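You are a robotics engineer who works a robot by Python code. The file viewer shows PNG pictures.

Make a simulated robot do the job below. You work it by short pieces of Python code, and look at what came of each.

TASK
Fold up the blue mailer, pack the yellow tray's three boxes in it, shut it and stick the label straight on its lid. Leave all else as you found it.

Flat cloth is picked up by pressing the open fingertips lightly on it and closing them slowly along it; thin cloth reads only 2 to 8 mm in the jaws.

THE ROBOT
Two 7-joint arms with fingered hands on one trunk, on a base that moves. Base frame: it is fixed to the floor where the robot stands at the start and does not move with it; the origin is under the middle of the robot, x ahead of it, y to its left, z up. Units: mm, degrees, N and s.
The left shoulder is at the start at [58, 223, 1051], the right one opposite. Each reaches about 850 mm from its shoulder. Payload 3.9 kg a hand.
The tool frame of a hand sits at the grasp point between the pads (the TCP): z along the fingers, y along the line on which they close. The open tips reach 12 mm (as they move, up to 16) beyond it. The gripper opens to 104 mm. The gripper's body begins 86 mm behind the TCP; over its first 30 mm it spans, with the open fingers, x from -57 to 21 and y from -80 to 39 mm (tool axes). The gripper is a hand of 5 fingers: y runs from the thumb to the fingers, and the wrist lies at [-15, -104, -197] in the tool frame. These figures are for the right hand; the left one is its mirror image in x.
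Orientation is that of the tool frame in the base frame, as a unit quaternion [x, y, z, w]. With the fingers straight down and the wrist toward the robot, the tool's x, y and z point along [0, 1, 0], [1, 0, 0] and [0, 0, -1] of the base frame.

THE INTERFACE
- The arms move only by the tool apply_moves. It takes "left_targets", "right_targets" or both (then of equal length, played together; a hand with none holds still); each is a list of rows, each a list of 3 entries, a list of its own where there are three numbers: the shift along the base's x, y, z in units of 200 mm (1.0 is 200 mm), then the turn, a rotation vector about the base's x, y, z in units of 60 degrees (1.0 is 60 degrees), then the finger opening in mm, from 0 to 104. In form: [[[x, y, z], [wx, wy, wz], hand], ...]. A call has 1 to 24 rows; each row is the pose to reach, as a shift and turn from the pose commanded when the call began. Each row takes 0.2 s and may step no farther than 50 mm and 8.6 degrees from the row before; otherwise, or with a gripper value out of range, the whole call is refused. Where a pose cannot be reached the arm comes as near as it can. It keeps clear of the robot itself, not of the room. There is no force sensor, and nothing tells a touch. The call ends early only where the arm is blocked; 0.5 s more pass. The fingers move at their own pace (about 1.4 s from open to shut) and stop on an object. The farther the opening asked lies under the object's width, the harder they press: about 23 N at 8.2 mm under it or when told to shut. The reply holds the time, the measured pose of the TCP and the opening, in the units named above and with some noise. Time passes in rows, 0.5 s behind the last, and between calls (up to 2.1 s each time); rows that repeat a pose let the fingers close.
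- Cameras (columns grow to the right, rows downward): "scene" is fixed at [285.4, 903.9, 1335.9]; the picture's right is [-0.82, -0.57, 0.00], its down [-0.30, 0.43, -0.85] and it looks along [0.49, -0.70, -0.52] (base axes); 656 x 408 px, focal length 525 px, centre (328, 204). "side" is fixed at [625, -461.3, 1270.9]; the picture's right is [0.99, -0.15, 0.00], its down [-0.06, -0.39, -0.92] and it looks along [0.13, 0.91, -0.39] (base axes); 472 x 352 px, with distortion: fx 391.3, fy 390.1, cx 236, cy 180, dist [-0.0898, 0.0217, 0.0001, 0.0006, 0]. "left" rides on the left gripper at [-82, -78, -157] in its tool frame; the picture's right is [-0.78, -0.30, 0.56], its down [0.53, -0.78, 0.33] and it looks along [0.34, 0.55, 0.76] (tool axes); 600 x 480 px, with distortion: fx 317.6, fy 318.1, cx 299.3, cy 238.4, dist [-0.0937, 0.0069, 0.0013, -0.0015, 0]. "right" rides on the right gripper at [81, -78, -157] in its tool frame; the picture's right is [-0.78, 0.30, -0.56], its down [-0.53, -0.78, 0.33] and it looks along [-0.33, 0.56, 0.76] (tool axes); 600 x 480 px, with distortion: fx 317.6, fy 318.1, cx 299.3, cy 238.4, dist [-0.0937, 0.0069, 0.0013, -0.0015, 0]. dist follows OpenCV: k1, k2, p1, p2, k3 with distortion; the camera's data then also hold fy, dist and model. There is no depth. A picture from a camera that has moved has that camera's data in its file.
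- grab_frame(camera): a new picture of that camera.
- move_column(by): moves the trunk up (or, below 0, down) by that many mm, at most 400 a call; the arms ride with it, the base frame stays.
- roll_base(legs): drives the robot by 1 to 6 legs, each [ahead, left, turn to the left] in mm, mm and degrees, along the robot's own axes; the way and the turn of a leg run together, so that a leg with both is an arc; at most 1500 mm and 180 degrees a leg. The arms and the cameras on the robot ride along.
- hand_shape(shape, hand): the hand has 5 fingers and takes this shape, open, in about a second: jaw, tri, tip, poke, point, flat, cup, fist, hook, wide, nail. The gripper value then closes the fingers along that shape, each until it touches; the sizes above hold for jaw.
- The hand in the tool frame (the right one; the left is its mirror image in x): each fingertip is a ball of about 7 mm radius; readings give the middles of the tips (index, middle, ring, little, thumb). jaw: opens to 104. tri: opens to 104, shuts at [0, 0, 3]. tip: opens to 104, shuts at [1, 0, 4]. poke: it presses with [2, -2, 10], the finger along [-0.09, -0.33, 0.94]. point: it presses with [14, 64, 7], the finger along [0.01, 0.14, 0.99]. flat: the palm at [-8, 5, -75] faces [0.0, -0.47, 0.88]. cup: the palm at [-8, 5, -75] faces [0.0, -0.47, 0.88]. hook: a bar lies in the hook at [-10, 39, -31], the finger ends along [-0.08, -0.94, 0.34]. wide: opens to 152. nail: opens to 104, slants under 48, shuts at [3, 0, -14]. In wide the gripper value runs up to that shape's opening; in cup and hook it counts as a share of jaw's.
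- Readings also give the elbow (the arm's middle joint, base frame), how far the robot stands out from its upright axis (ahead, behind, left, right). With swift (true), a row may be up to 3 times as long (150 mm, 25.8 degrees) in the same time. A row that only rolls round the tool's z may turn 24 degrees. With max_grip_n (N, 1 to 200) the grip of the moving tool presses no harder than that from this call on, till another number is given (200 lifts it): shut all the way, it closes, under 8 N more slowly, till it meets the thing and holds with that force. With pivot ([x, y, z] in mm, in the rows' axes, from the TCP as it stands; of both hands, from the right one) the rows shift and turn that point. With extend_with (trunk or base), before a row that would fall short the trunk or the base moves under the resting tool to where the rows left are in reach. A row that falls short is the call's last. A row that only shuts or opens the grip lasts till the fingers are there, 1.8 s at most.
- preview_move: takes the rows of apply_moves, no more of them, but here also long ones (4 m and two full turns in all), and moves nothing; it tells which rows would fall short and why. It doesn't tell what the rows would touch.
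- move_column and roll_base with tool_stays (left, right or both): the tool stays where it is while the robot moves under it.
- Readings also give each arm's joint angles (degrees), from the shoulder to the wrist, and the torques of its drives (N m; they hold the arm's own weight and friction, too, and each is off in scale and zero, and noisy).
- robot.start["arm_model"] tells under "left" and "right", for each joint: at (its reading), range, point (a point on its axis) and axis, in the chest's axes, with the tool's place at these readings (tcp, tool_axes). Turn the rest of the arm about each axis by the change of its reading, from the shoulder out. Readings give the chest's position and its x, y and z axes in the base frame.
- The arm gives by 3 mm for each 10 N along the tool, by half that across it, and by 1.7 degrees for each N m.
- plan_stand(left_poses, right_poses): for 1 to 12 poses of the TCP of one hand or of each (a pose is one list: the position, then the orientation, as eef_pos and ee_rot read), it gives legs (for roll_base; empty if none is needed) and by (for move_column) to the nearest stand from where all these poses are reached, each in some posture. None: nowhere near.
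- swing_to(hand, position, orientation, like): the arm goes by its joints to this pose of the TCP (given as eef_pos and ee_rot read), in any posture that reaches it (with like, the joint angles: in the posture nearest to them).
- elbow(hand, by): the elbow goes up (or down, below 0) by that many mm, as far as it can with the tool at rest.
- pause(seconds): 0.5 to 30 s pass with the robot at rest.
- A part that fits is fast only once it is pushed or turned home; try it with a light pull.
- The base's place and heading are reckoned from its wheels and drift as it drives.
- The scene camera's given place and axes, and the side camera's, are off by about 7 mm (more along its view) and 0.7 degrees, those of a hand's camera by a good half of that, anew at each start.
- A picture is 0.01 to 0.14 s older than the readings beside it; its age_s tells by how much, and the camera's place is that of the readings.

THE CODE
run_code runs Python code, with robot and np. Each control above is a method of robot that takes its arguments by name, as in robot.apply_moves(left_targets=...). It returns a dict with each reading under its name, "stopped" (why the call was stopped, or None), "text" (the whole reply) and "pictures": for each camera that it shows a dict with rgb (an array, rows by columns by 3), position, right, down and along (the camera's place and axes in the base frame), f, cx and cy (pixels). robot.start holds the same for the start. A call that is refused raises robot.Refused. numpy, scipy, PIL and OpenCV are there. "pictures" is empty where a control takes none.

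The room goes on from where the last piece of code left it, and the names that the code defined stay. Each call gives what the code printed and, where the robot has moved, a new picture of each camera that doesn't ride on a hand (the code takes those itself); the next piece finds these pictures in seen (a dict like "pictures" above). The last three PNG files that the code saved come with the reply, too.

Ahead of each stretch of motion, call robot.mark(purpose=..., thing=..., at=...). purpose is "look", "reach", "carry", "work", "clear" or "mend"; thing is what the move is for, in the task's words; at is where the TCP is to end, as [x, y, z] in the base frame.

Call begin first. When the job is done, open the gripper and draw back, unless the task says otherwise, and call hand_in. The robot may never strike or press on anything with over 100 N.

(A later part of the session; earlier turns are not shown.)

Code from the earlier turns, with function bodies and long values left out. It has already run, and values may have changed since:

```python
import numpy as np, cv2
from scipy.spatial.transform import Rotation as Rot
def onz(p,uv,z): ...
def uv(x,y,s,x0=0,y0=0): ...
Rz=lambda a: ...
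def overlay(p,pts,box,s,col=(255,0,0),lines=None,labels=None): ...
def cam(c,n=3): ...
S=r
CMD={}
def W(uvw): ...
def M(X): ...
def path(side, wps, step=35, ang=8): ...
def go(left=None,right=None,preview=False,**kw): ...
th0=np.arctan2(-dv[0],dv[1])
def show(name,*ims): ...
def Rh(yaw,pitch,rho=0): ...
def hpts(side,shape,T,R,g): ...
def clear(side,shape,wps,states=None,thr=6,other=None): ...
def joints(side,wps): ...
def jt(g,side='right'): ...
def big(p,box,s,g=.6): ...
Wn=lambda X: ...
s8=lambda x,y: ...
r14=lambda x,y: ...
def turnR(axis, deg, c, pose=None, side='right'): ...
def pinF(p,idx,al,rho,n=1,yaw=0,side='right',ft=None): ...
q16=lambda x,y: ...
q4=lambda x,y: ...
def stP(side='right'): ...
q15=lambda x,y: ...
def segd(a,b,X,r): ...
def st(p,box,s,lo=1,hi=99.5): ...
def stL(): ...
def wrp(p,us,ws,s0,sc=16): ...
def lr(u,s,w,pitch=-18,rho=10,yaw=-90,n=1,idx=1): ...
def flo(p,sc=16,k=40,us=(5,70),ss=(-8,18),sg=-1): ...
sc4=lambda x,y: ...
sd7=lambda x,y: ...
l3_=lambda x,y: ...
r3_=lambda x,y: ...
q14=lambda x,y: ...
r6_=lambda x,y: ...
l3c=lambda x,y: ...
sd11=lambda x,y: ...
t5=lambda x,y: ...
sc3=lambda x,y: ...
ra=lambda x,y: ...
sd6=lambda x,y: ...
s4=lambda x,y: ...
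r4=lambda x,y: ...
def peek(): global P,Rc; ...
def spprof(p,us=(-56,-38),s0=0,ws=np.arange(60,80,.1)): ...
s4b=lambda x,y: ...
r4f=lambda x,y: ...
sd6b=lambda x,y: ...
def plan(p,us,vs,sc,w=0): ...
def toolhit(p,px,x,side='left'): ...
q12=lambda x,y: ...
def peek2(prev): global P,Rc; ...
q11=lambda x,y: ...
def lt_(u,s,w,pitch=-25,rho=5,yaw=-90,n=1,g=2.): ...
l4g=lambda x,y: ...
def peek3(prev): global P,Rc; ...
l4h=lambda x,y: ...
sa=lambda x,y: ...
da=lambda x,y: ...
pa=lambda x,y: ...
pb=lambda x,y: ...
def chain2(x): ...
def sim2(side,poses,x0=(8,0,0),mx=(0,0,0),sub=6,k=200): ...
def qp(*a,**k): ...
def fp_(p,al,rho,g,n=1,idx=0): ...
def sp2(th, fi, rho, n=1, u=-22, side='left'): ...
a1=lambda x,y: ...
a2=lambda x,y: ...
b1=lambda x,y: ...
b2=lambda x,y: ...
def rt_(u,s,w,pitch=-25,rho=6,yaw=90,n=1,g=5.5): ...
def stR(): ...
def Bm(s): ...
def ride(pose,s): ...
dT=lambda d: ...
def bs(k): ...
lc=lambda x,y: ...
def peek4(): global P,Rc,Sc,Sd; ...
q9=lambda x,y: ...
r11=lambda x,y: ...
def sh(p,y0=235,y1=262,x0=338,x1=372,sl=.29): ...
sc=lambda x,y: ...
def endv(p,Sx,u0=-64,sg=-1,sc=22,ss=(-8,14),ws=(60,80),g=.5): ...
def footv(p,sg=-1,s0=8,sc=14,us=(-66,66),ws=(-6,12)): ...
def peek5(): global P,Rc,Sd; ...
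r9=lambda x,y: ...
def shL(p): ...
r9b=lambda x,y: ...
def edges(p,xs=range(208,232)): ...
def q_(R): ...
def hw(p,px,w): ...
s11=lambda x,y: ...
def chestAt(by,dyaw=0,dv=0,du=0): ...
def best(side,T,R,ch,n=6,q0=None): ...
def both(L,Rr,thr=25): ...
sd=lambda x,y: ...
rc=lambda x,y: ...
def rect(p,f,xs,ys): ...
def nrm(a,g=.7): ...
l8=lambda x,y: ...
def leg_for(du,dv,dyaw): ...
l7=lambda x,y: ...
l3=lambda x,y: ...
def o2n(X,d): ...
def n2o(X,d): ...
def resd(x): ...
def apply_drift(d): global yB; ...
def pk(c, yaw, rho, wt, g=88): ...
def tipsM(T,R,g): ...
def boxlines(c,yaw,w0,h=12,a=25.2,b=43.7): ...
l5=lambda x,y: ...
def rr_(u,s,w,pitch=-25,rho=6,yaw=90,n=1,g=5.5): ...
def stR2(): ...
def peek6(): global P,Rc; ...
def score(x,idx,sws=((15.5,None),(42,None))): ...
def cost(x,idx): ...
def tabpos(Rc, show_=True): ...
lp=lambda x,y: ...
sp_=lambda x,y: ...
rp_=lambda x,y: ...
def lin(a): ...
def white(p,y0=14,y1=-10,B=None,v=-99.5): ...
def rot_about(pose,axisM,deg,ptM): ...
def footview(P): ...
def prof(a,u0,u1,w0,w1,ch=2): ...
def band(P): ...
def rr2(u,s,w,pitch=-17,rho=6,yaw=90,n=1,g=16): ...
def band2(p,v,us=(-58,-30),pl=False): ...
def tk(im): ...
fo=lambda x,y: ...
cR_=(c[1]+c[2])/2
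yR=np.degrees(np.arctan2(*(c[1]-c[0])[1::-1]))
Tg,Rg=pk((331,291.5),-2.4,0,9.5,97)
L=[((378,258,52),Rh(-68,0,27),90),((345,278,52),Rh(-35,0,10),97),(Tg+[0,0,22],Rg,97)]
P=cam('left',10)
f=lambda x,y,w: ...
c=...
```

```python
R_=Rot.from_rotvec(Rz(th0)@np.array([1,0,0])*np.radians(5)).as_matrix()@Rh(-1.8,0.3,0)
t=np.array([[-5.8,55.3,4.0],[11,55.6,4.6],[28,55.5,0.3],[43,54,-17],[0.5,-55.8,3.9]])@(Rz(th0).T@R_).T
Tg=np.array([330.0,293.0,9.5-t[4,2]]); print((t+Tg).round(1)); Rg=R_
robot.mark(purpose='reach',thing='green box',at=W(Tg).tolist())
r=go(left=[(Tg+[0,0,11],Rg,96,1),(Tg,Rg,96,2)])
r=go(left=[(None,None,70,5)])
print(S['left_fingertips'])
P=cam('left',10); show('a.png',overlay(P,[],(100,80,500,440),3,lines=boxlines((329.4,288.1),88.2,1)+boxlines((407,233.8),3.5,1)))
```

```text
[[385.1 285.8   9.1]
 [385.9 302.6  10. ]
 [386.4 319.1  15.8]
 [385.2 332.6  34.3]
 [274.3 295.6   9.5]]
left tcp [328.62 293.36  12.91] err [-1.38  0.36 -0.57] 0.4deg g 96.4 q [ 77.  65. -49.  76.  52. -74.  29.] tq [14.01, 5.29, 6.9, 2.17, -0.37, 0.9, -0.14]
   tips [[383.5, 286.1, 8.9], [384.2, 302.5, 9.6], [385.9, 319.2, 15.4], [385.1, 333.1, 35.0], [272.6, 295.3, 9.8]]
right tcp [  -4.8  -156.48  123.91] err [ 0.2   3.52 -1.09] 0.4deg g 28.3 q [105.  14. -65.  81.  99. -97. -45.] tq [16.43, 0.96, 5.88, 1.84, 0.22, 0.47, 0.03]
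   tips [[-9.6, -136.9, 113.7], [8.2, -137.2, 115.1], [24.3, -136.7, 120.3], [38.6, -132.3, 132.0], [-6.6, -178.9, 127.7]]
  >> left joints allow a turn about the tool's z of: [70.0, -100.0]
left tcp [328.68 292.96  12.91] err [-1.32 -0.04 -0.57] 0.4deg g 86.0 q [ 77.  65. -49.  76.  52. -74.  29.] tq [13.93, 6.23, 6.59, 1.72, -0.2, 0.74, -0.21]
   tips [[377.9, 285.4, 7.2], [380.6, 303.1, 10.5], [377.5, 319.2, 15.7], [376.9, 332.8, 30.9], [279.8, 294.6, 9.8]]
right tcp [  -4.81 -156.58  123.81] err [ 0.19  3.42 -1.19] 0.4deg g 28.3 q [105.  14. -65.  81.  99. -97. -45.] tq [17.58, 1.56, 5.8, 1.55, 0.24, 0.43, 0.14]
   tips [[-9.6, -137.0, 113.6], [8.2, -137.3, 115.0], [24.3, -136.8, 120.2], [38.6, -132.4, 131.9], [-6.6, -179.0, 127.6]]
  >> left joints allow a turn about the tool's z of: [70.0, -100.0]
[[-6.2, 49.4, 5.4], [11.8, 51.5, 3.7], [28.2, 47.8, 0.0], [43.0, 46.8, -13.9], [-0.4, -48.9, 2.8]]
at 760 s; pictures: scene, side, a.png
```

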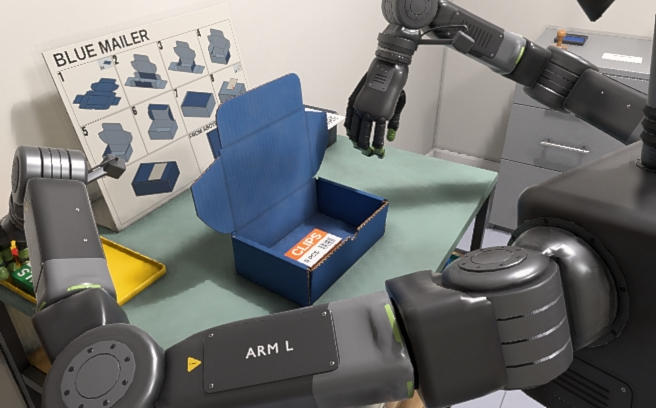

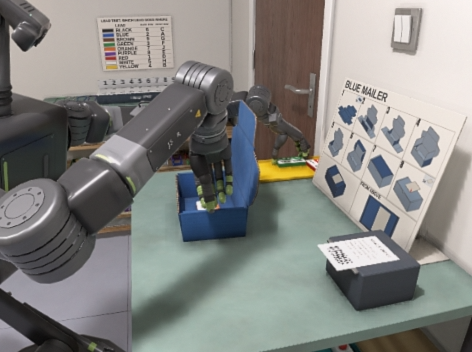

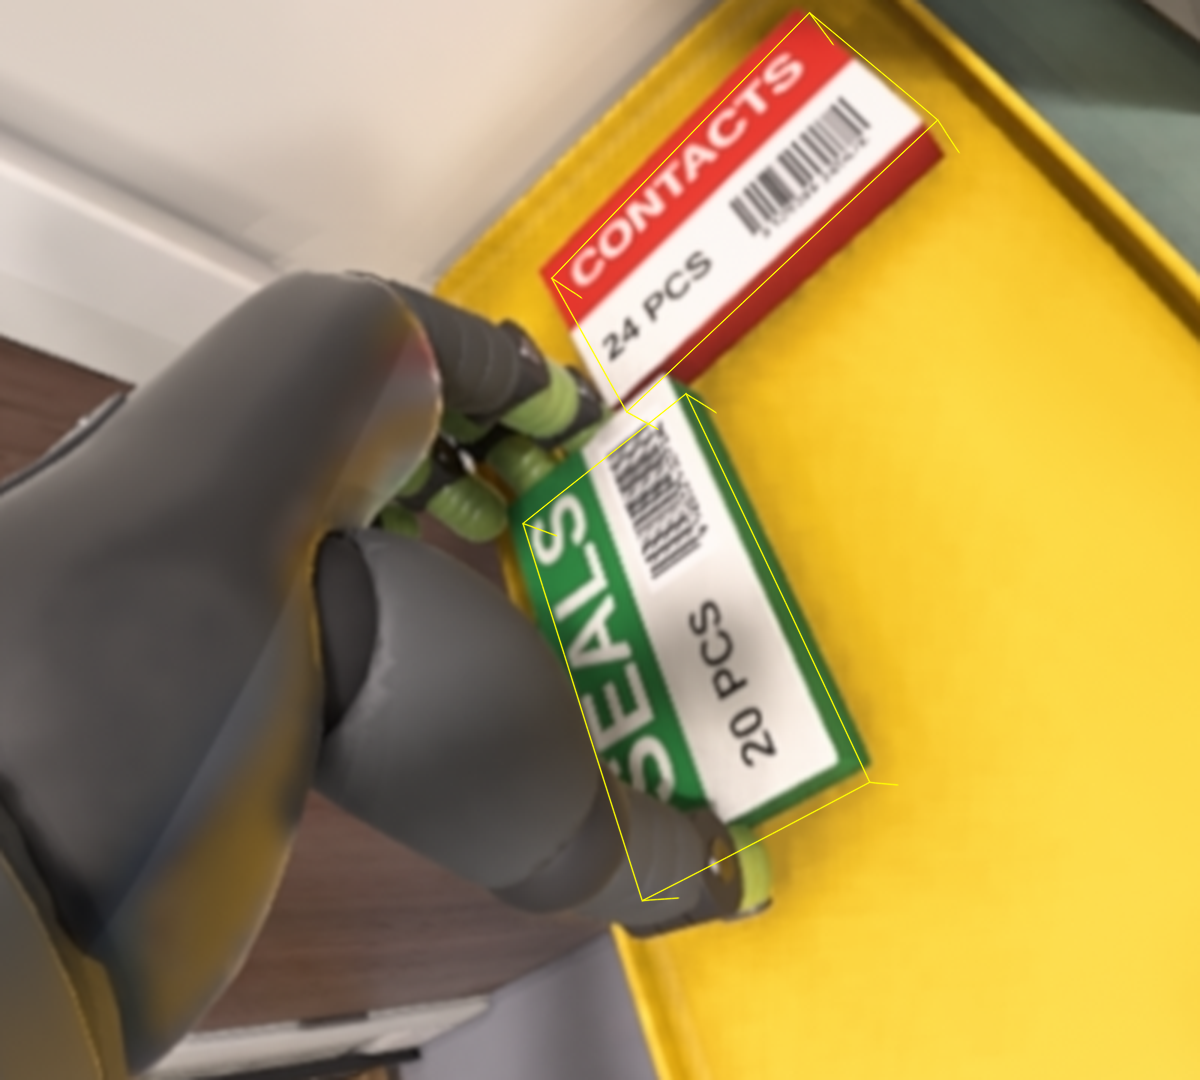

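```python
Rt=lambda a:Rz(np.radians(a))@Rg
Tp=np.array([31.,33.,27.])
robot.mark(purpose='carry',thing='green box',at=W(Tp).tolist())
r=go(left=[(Tg+[-1,-1,9],None,None,1),(Tg+[-10,-3,26],Rt(-4),None,1)])
print(S['left_fingertips'])
L=[((250,288,66),Rt(-32),None),((140,286,90),Rt(-65),None),((30,240,106),Rt(-88),None),((22,130,106),Rt(-92.8),None),((28,42,96),Rt(-92.8),None),(Tp+[0,0,14],Rt(-92.8),None),(Tp+[0,0,-3],Rt(-92.8),None,2)]
clear('left','jaw',[(w[0],w[1],86)+w[3:] for w in L],None,16); joints('left',L)
```

```text
left tcp [320.48 289.74  39.81] err [ 0.48 -0.26  0.33] 0.2deg g 86.0 q [ 79.  66. -47.  78.  55. -77.  24.] tq [14.63, 5.26, 7.02, 1.36, -0.21, 0.86, -0.21]
   tips [[369.0, 279.0, 33.9], [371.0, 295.9, 37.0], [370.2, 312.1, 43.2], [370.5, 326.1, 57.8], [271.8, 294.6, 37.0]]
right tcp [  -4.91 -156.67  123.91] err [ 0.09  3.33 -1.09] 0.4deg g 28.3 q [105.  14. -65.  81.  99. -97. -45.] tq [16.71, 0.82, 5.7, 1.74, 0.25, 0.48, 0.09]
   tips [[-9.7, -137.1, 113.7], [8.1, -137.4, 115.1], [24.2, -136.9, 120.2], [38.5, -132.5, 132.0], [-6.7, -179.1, 127.7]]
  >> left joints allow a turn about the tool's z of: [70.0, -110.0]
[[-6.2, 49.4, 5.4], [11.0, 49.6, 3.8], [27.5, 47.2, -1.0], [42.7, 46.0, -14.3], [-0.4, -48.9, 2.8]]
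0 wp 0 {}
1 wp 0 {}
2 wp 0 {}
3 wp 0 {}
4 wp 1 {}
5 wp 1 {}
6 wp 1 {}
7 wp 1 {}
8 wp 1 {}
9 wp 2 {}
10 wp 2 {}
11 wp 2 {}
12 wp 2 {}
13 wp 3 {}
14 wp 3 {}
15 wp 3 {}
16 wp 3 {}
17 wp 4 {}
18 wp 4 {}
19 wp 4 {}
20 wp 5 {}
21 wp 5 {}
22 wp 6 {}
23 wp 6 {'base': (13.4, 'i2'), 'table': (15.4, 'i2')}
0 [84, 71, -57, 82, 64, -72, 20] 0.0 [-54. 459. 168.]
1 [86, 75, -59, 85, 71, -70, 14] 0.0 [-67. 473. 176.]
2 [85, 78, -58, 88, 76, -69, 7] 0.0 [-79. 485. 181.]
3 [84, 81, -56, 90, 82, -68, 0] 0.0 [-90. 494. 184.]
4 [82, 84, -54, 93, 88, -68, -7] 0.0 [-103.  505.  188.]
5 [79, 87, -51, 96, 94, -68, -14] 0.0 [-117.  515.  193.]
6 [76, 90, -49, 98, 100, -68, -20] 0.0 [-130.  523.  199.]
7 [75, 92, -48, 100, 106, -69, -27] 0.0 [-142.  529.  207.]
8 [76, 95, -49, 102, 111, -70, -34] 0.0 [-154.  535.  213.]
9 [80, 97, -52, 106, 114, -71, -37] 0.0 [-163.  539.  215.]
10 [84, 98, -55, 111, 117, -72, -39] 0.0 [-171.  542.  216.]
11 [87, 99, -57, 115, 120, -74, -41] 0.0 [-177.  545.  215.]
12 [90, 100, -58, 118, 123, -75, -43] 0.0 [-181.  546.  214.]
13 [87, 95, -54, 120, 121, -75, -39] 0.0 [-159.  537.  210.]
14 [84, 91, -50, 121, 118, -75, -34] 0.0 [-135.  525.  204.]
15 [83, 85, -48, 122, 115, -76, -29] 0.0 [-109.  509.  194.]
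16 [86, 79, -49, 122, 112, -76, -25] 0.0 [-85. 490. 186.]
17 [90, 74, -54, 121, 108, -75, -21] 0.0 [-62. 470. 184.]
18 [93, 69, -59, 120, 105, -74, -17] 0.0 [-43. 447. 184.]
19 [96, 64, -62, 118, 102, -73, -14] 0.0 [-25. 424. 186.]
20 [92, 64, -63, 119, 99, -70, -15] 0.0 [-26. 424. 174.]
21 [87, 64, -63, 120, 95, -68, -15] 0.0 [-27. 424. 162.]
22 [85, 64, -63, 120, 94, -67, -16] 0.0 [-28. 425. 157.]
23 [84, 64, -62, 120, 93, -66, -16] 0.0 [-29. 425. 153.]
at 761 s; pictures: scene, side
```

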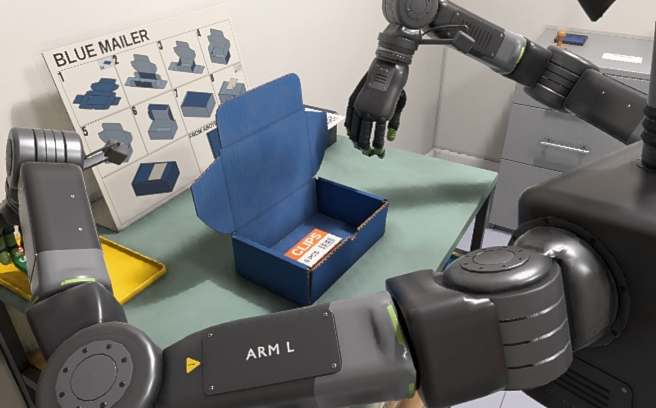

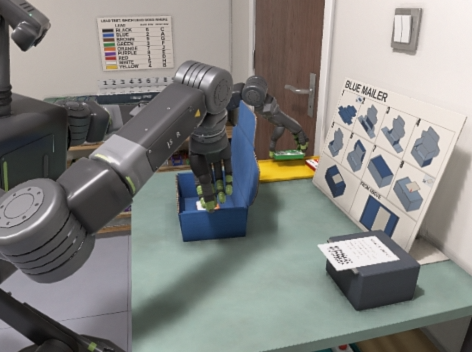

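```python
L[-1]=(Tp+[0,0,1.0],Rt(-92.8),None,1); L[-2]=(Tp+[0,0,18],Rt(-92.8),None)
r=go(left=L)
P=cam('left',10); Rc=cam('right',10)
show('a.png',big(P,(180,150,440,420),4,.8),big(Rc,(260,40,420,220),5,.8))
```

```text
left tcp [30.25 34.03 29.01] err [-0.75  1.03  1.01] 0.1deg g 86.4 q [ 74.  61. -49. 121.  91. -73. -15.] tq [12.92, 4.16, 6.9, 0.62, 0.28, 1.07, -0.16]
   tips [[21.0, -15.2, 26.1], [37.9, -18.5, 26.1], [53.8, -14.7, 31.8], [67.8, -15.0, 47.1], [34.0, 82.8, 26.0]]
right tcp [  -4.9  -156.47  124.01] err [ 0.1   3.53 -0.99] 0.4deg g 28.3 q [105.  14. -65.  81.  99. -97. -45.] tq [17.08, 1.53, 5.59, 1.6, 0.21, 0.51, 0.09]
   tips [[-9.7, -136.9, 113.8], [8.1, -137.2, 115.2], [24.2, -136.7, 120.3], [38.5, -132.3, 132.1], [-6.7, -178.9, 127.8]]
  >> left joints allow a turn about the tool's z of: [160.0, -160.0]
at 766 s; pictures: scene, side, a.png
```

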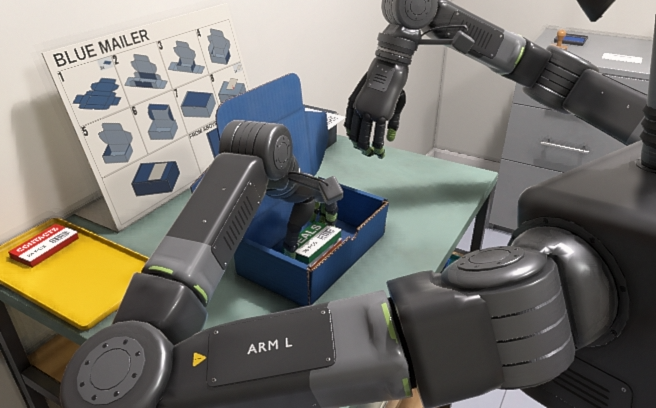

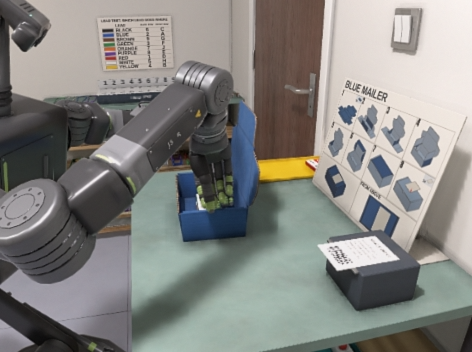

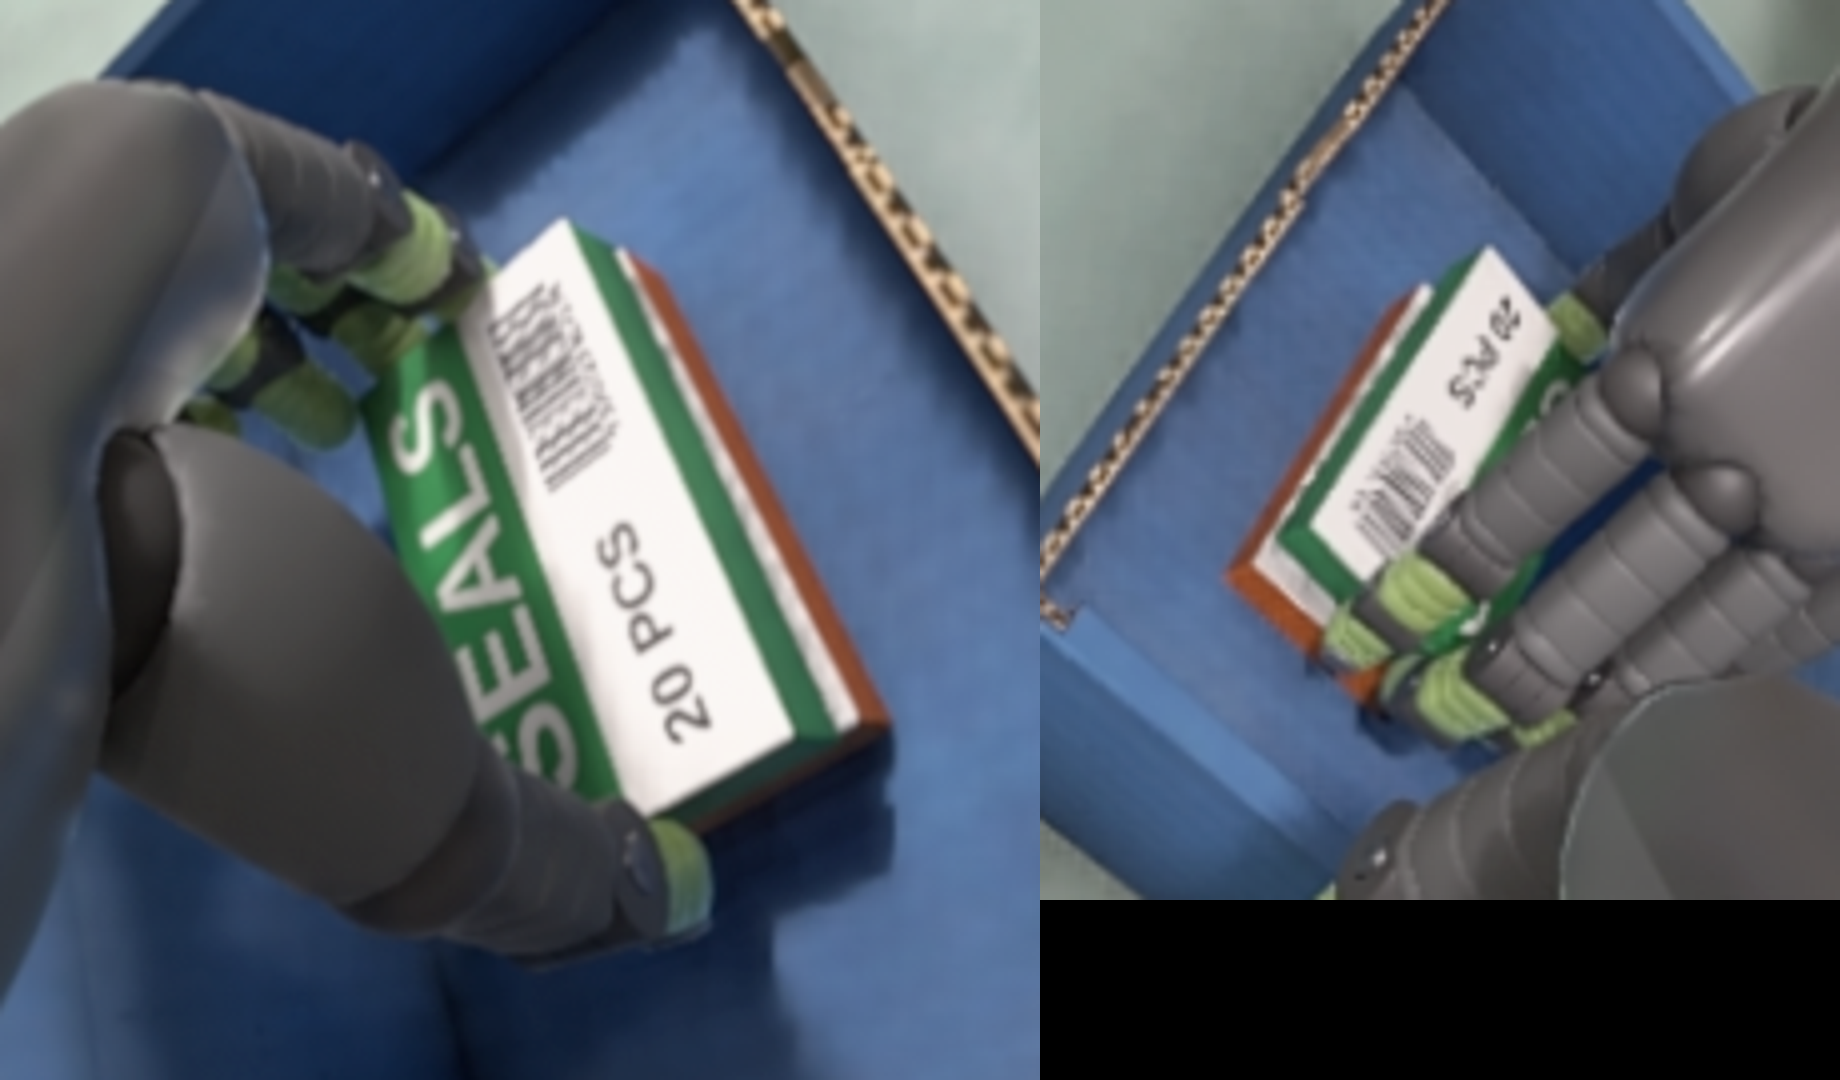

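```python
for g in(54,58,62):
    X,r_,n_=hpts('left','jaw',np.zeros(3),Rh(0,0,0),g); j=(X[:,0]+r_).argmax(); print(g,(X[j,0]+r_[j]).round(1),n_[j],X[j].round(1),'tip',jt(g,'left')[1].round(1))
Sc=cam('scene',30); Sd=cam('side',30)
show('a.png',big(Sc,(0,190,170,340),6,.9),big(Sd,(255,135,335,195),11,.9))
```

```text
54 67.0 m1 [58.  11.  35.2] tip [11. 34.  4.]
58 67.9 m1 [58.9 11.  35.9] tip [11. 36.  4.]
62 68.7 m1 [59.7 11.  36.6] tip [11. 38.  4.]
at 766 s; pictures: a.png
```

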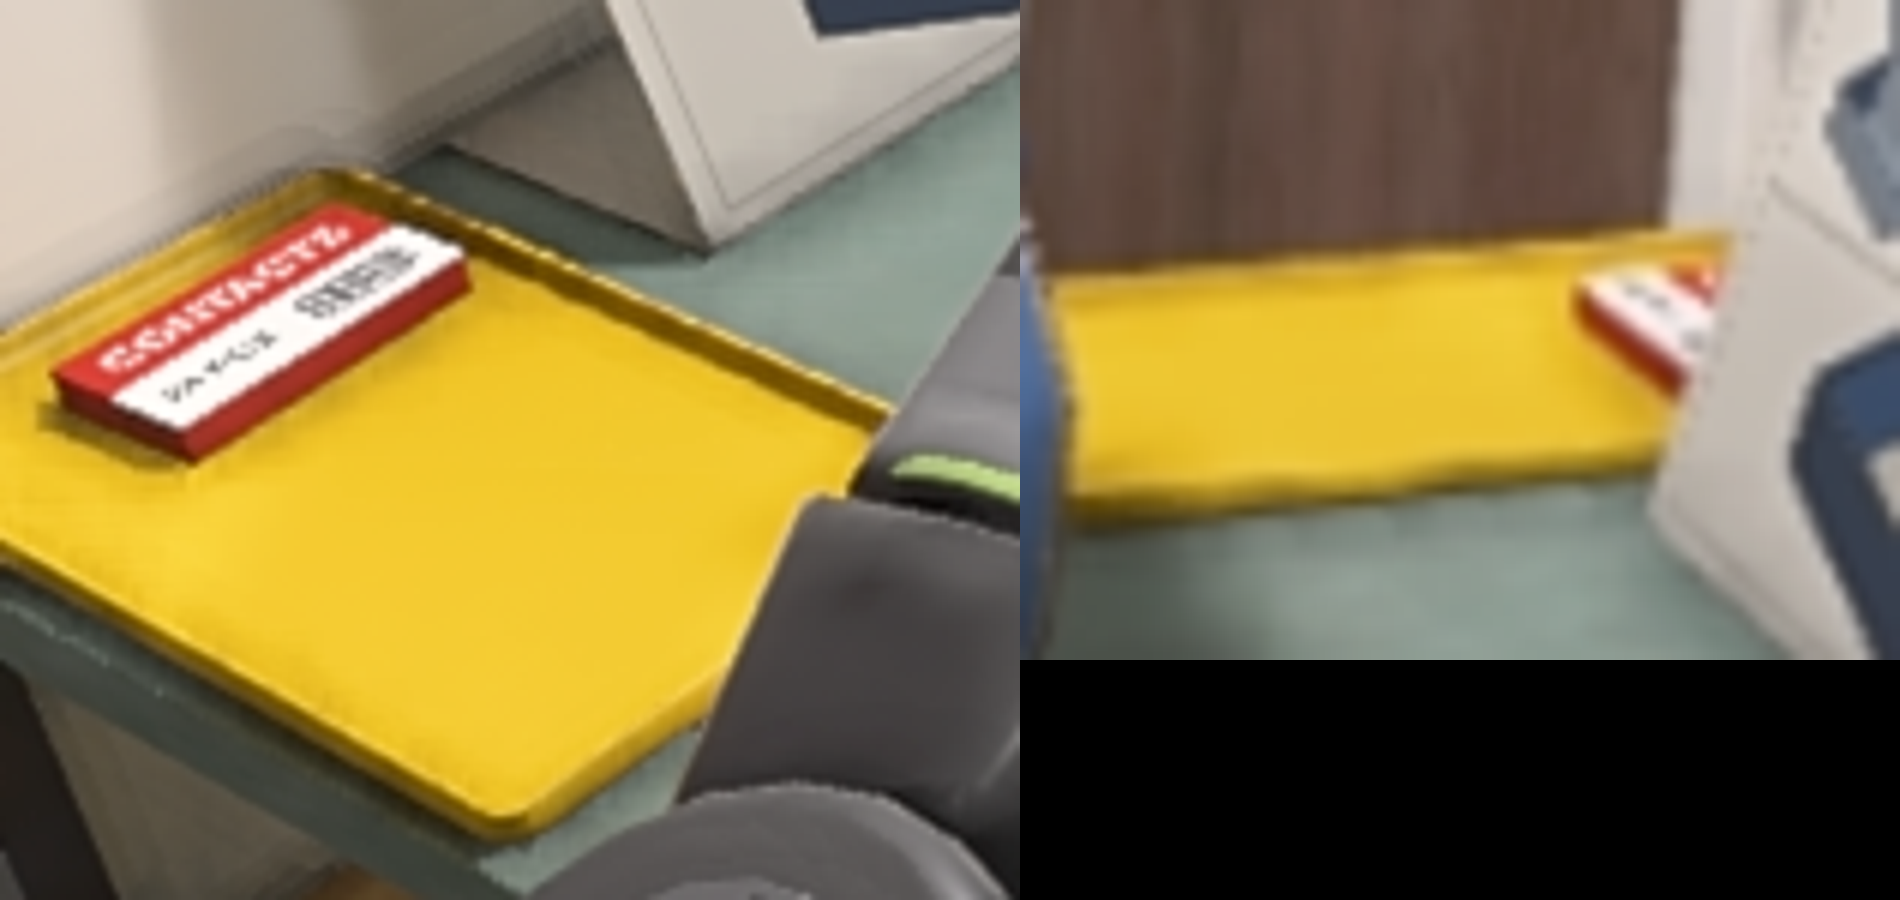

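```python
Tc=M(CMD['left'][0]); Td=Tc+[-1,-1.5,-4.7]
L0=[(Td,None,None,1),(Td,None,97,2)]
Rq=Rh(3.5,0.3,0); Tq=np.array([378.,233.,42.])
L1=[(Td+[0,2,35],None,98,1),(Td+[-4,14,72],Rt(-89),98,1),((14,130,106),Rt(-70),100),((22,240,104),Rt(-48),102),((140,280,88),Rh(-22,0,2),104),((290,250,60),Rh(-3,0,0),104),(Tq,Rq,104)]
clear('left','jaw',L0+L1,None,16); joints('left',L0+L1); both(L0+L1,[(None,None,None,1)])
```

```text
0 wp 0 {'base': (12.6, 'i2'), 'table': (14.6, 'i2')}
1 wp 1 {'base': (12.6, 'i2'), 'table': (14.6, 'i2')}
2 wp 1 {'base': (12.8, 'i2'), 'table': (14.8, 'i2')}
3 wp 2 {}
4 wp 3 {}
5 wp 4 {}
6 wp 4 {}
7 wp 4 {}
8 wp 5 {}
9 wp 5 {}
10 wp 5 {}
11 wp 5 {}
12 wp 6 {}
13 wp 6 {}
14 wp 6 {}
15 wp 6 {}
16 wp 7 {}
17 wp 7 {}
18 wp 7 {}
19 wp 7 {}
20 wp 7 {}
21 wp 8 {}
22 wp 8 {}
23 wp 8 {}
0 [80, 63, -58, 120, 92, -68, -16] 0.0 [-29. 422. 143.]
1 [83, 63, -61, 120, 92, -67, -16] 0.0 [-29. 423. 149.]
2 [83, 64, -62, 120, 93, -66, -16] 0.0 [-29. 424. 151.]
3 [89, 63, -62, 119, 97, -70, -15] 0.0 [-25. 421. 167.]
4 [96, 65, -62, 120, 100, -73, -10] 0.0 [-29. 429. 187.]
5 [96, 71, -62, 125, 99, -72, -4] 0.0 [-50. 456. 191.]
6 [96, 77, -59, 128, 99, -72, 0] 0.0 [-73. 480. 194.]
7 [94, 83, -56, 131, 99, -73, 4] 0.0 [-100.  502.  198.]
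8 [89, 89, -52, 133, 99, -72, 5] 0.0 [-128.  521.  202.]
9 [83, 96, -47, 134, 100, -70, 6] 0.0 [-160.  537.  214.]
10 [80, 103, -45, 134, 101, -66, 6] 0.0 [-195.  549.  231.]
11 [82, 108, -49, 134, 101, -64, 7] 0.0 [-225.  556.  239.]
12 [78, 107, -47, 130, 96, -64, 12] 0.0 [-213.  553.  241.]
13 [72, 105, -44, 126, 92, -64, 18] 0.0 [-199.  549.  242.]
14 [66, 102, -40, 122, 87, -65, 23] 0.0 [-184.  544.  242.]
15 [58, 99, -33, 117, 83, -67, 28] 0.0 [-166.  537.  236.]
16 [56, 90, -28, 112, 76, -73, 31] 0.0 [-133.  523.  202.]
17 [69, 83, -39, 106, 70, -77, 32] 0.0 [-105.  505.  180.]
18 [82, 79, -53, 100, 67, -77, 35] 0.0 [-84. 489. 179.]
19 [90, 75, -63, 93, 65, -76, 37] 0.0 [-65. 471. 182.]
20 [94, 70, -68, 86, 63, -75, 39] 0.0 [-46. 451. 184.]
21 [95, 65, -69, 78, 61, -74, 38] 0.0 [-29. 428. 183.]
22 [96, 60, -69, 69, 60, -72, 37] 0.0 [-12. 402. 181.]
23 [96, 53, -68, 58, 57, -71, 34] 0.0 [  4. 370. 179.]
[(91, 'm1', 'm1'), (89, 'm1', 'm1'), (87, 'm1', 'm1'), (67, 'm1', 'm1'), (69, 'm1', 'm1'), (98, 'm1', 'm1'), (128, 'm1', 'm1'), (158, 'm1', 'm1'), (190, 'm1', 'm1'), (220, 'i1', 'm1'), (250, 'i1', 'm1'), (280, 'i1', 'm1'), (301, 'i1', 'm1'), (319, 'cam', 'palm'), (315, 'cam', 'palm'), (314, 'cam', 'palm'), (305, 'cam', 'palm'), (299, 'cam', 'r1'), (297, 'cam', 'r1'), (298, 'cam', 'l1'), (303, 'cam', 'l1'), (311, 'cam', 'l1'), (323, 'cam', 'l1'), (337, 'cam', 'l1')]
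at 766 s; pictures: none, as the robot has not moved
```

```python
robot.mark(purpose='carry',thing='green box',at=W(Td).tolist())
r=go(left=L0)
robot.mark(purpose='reach',thing='red box',at=W(Tq).tolist())
r=go(left=L1)
P=cam('left',10); Rc=cam('right',10)
show('a.png',overlay(P,[],(100,80,500,440),3,lines=boxlines((407,234.5),3.5,1)),big(Rc,(240,20,440,220),4,.8))
```

```text
left tcp [28.14 31.6  26.01] err [-1.86  0.1   2.71] 0.3deg g 96.4 q [ 74.  60. -49. 121.  90. -73. -15.] tq [12.95, 3.13, 6.83, 0.48, 0.22, 1.07, -0.19]
   tips [[18.1, -22.3, 22.2], [35.3, -24.3, 23.7], [51.7, -26.4, 29.3], [64.4, -24.6, 46.4], [32.7, 85.8, 22.7]]
right tcp [  -4.81 -156.58  123.81] err [ 0.19  3.42 -1.19] 0.4deg g 28.3 q [105.  14. -65.  81.  99. -97. -45.] tq [16.75, 1.05, 6.18, 1.57, 0.2, 0.43, 0.17]
   tips [[-9.6, -137.0, 113.6], [8.2, -137.3, 115.0], [24.3, -136.8, 120.2], [38.6, -132.4, 131.9], [-6.6, -179.0, 127.6]]
  >> left joints allow a turn about the tool's z of: [150.0, -160.0]
left tcp [376.85 234.14  42.21] err [-1.15  1.14  0.21] 0.3deg g 100.8 q [ 86.  50. -48.  59.  46. -77.  30.] tq [17.65, 3.6, 5.18, 3.35, -0.28, 1.01, -0.12]
   tips [[433.7, 231.1, 40.1], [434.4, 248.7, 38.4], [435.2, 264.2, 42.3], [431.7, 279.8, 62.5], [317.5, 231.0, 39.4]]
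right tcp [  -5.17 -156.15  124.21] err [-0.17  3.85 -0.79] 0.4deg g 28.3 q [105.  14. -65.  81.  99. -97. -45.] tq [16.88, 1.13, 5.96, 0.86, 0.18, 0.46, 0.15]
   tips [[-10.0, -136.6, 114.0], [7.8, -136.9, 115.4], [23.9, -136.3, 120.5], [38.2, -132.0, 132.3], [-7.0, -178.6, 128.0]]
  >> left joints allow a turn about the tool's z of: [50.0, -60.0]
at 772 s; pictures: scene, side, a.png
```

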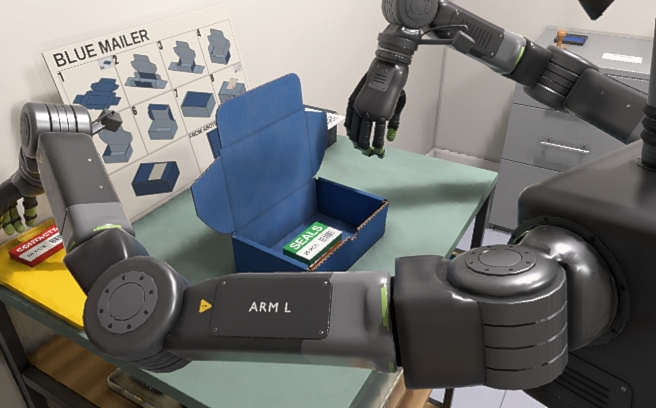

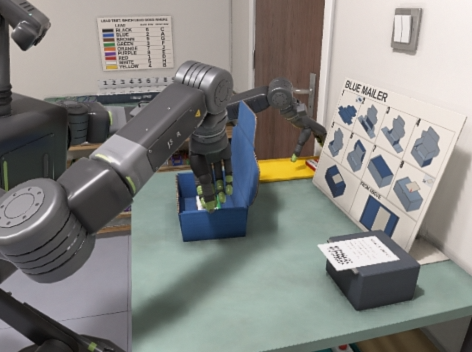

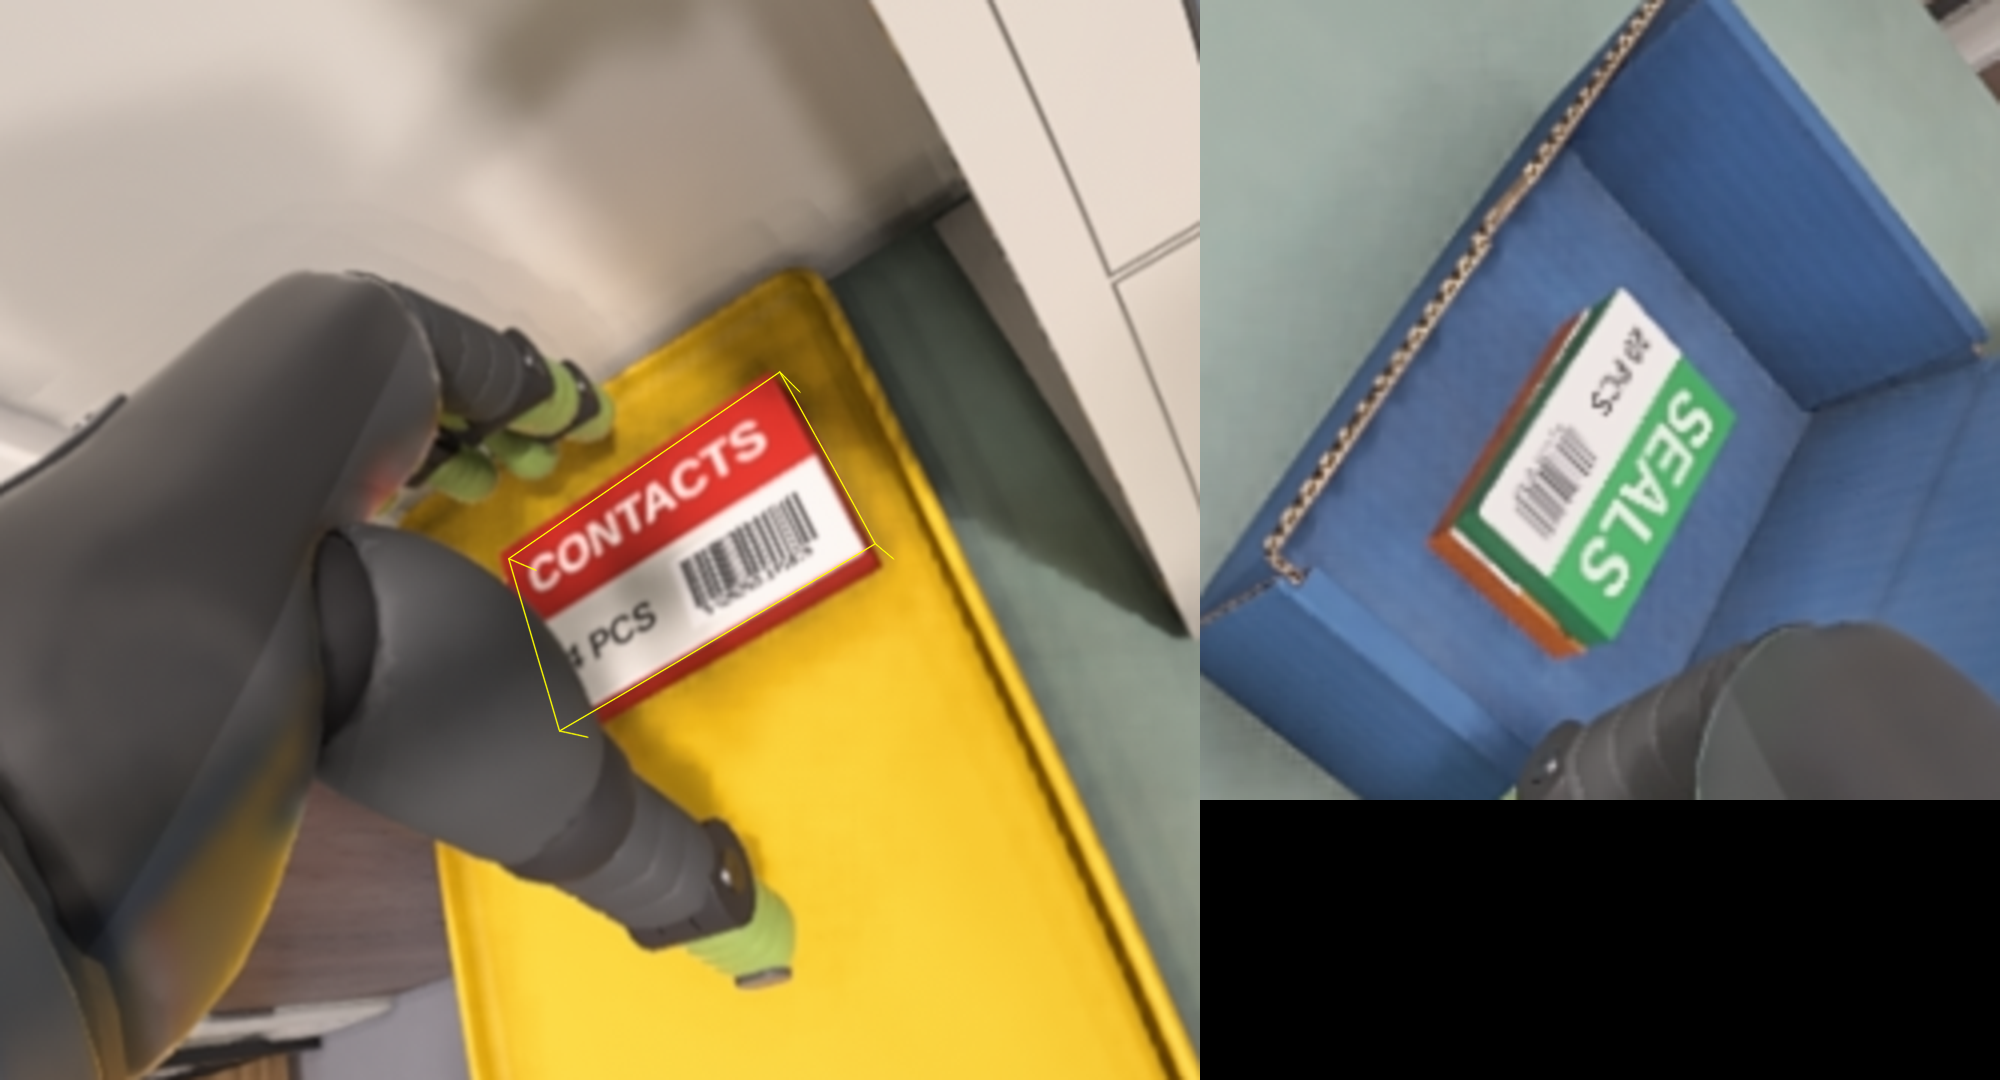

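```python
f=lambda x,y,w:M(onz(P,uv(x,y,3,100,80),W([0,0,w])[2]))
print('red',[f(*p,12.5).round(1).tolist() for p in((773,374),(868,546),(499,555))])
print('wall foot',[f(*p,-2).round(1).tolist() for p in((835,278),(900,238),(965,197))])
print('rim',[f(*p,10).round(1).tolist() for p in((780,272),(610,385),(405,520))])
```

```text
red [[435.5, 194.2, 12.5], [384.9, 191.0, 12.5], [432.3, 282.7, 12.5]]
wall foot [[461.2, 171.9, -2.0], [460.8, 153.0, -2.0], [460.7, 134.7, -2.0]]
rim [[463.0, 182.0, 10.0], [462.8, 236.7, 10.0], [463.2, 315.3, 10.0]]
at 772 s; pictures: none, as the robot has not moved
```

```python
Tq=np.array([383.5,235.,12.0])
robot.mark(purpose='reach',thing='red box',at=W(Tq+[-6,0,1]).tolist())
r=go(left=[(Tq+[0,0,14],None,110,1),(Tq,None,110,2)])
print(S['left_fingertips'])
P=cam('left',10); show('a.png',overlay(P,[],(100,80,500,440),3,lines=boxlines((408.6,237),2.1,.5)))
```

```text
left tcp [383.77 235.26  11.21] err [ 0.27  0.26 -0.79] 0.4deg g 107.3 q [ 83.  50. -47.  58.  45. -73.  30.] tq [17.97, 3.5, 5.59, 2.6, -0.25, 0.94, -0.24]
   tips [[443.4, 232.3, 8.2], [445.6, 251.2, 9.5], [444.3, 266.0, 12.9], [435.4, 279.5, 29.4], [321.5, 231.8, 10.9]]
right tcp [  -4.7  -156.49  123.81] err [ 0.3   3.51 -1.19] 0.4deg g 28.3 q [105.  14. -65.  81.  99. -97. -45.] tq [16.96, 1.65, 6.14, 1.96, 0.21, 0.51, 0.08]
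   tips [[-9.5, -136.9, 113.6], [8.3, -137.2, 115.0], [24.4, -136.7, 120.2], [38.7, -132.3, 131.9], [-6.5, -178.9, 127.6]]
  >> left joints allow a turn about the tool's z of: [50.0, -60.0]
[[-6.5, 59.3, 3.4], [12.2, 62.6, 2.3], [27.1, 62.2, -1.0], [41.2, 54.3, -17.5], [0.2, -62.4, -0.2]]
at 773 s; pictures: scene, side, a.png
```

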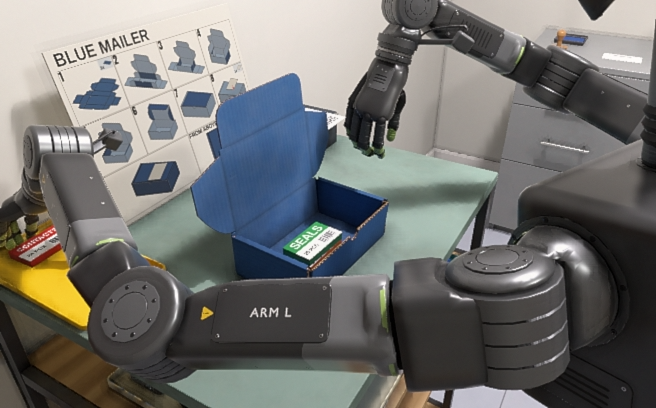

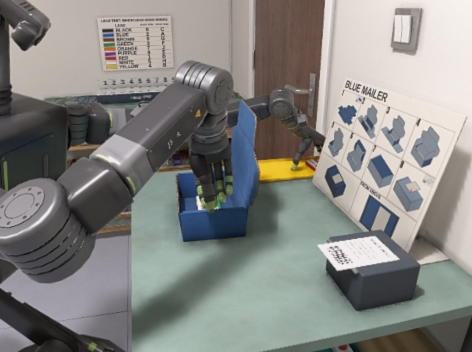

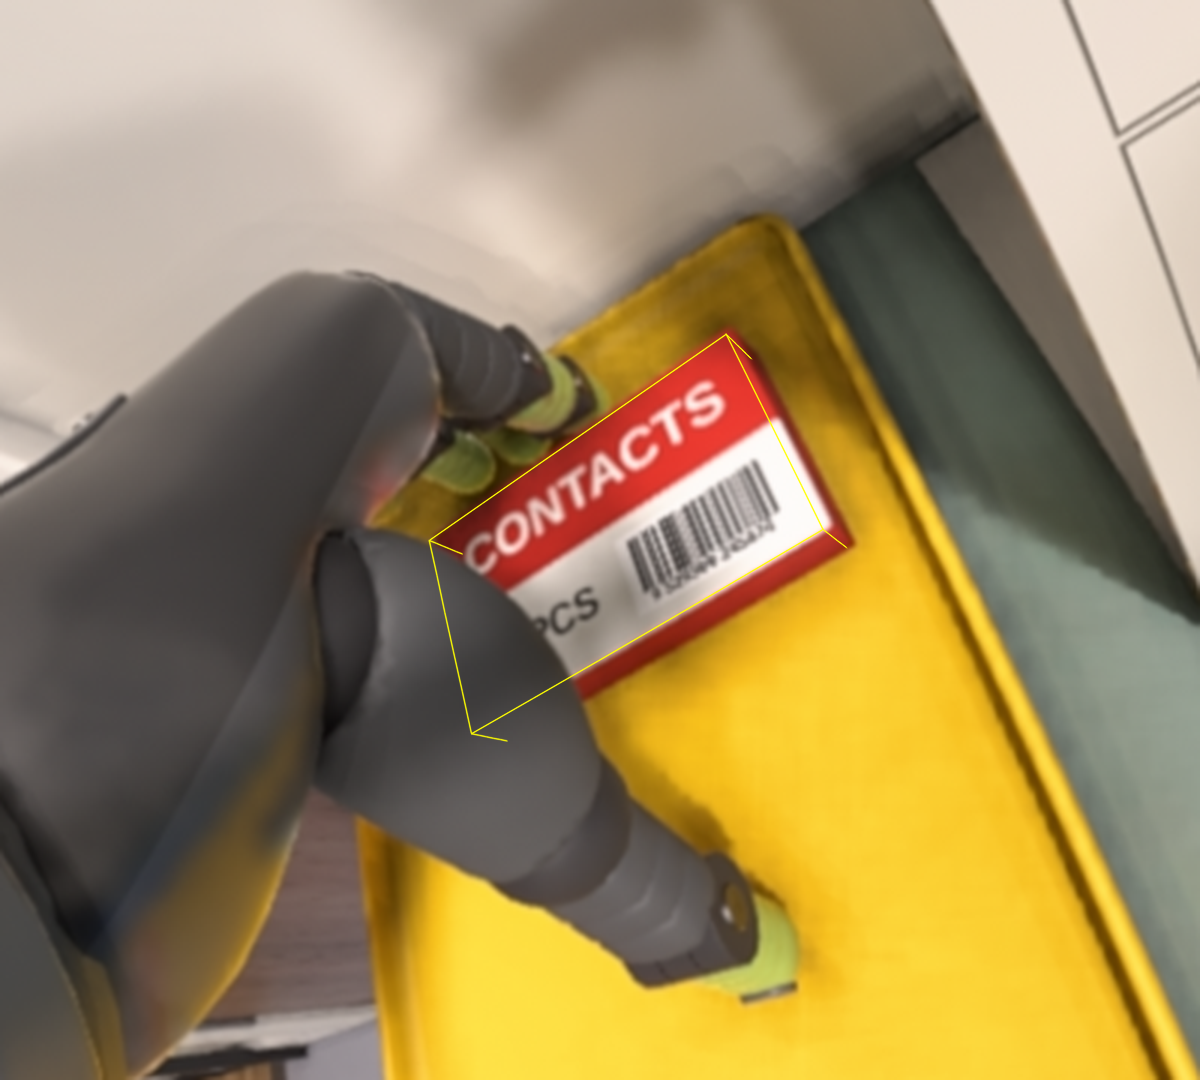

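```python
r=go(left=[(Tq+[-2,0,2.2],None,92,1),(Tq+[-5,0,3.0],None,60,2),(Tq+[-5,0,2.6],None,35,1),(None,None,35,4)])
print(S['left_fingertips'])
P=cam('left',10); show('a.png',overlay(P,[],(100,80,500,440),3,lines=boxlines((379,237),3.5,.5)))
```

```text
left tcp [379.3  235.74  14.51] err [ 0.8   0.74 -0.09] 0.4deg g 45.7 q [ 83.  50. -47.  60.  45. -74.  31.] tq [18.18, 4.18, 5.71, 2.87, -0.26, 0.91, -0.22]
   tips [[407.2, 231.4, 10.6], [406.7, 248.6, 11.0], [406.0, 264.2, 13.9], [401.3, 280.0, 26.6], [345.1, 233.9, 11.8]]
right tcp [  -4.71 -156.59  123.81] err [ 0.29  3.41 -1.19] 0.4deg g 28.3 q [105.  14. -65.  81.  99. -97. -45.] tq [17.17, 1.84, 6.13, 1.63, 0.25, 0.44, 0.05]
   tips [[-9.5, -137.0, 113.6], [8.3, -137.3, 115.0], [24.4, -136.8, 120.2], [38.7, -132.4, 131.9], [-6.5, -179.0, 127.6]]
  >> left joints allow a turn about the tool's z of: [50.0, -60.0]
[[-5.9, 27.6, 4.1], [11.3, 28.0, 3.8], [27.0, 28.2, 0.9], [43.0, 24.5, -11.7], [0.0, -34.3, 2.5]]
at 776 s; pictures: scene, side, a.png
```

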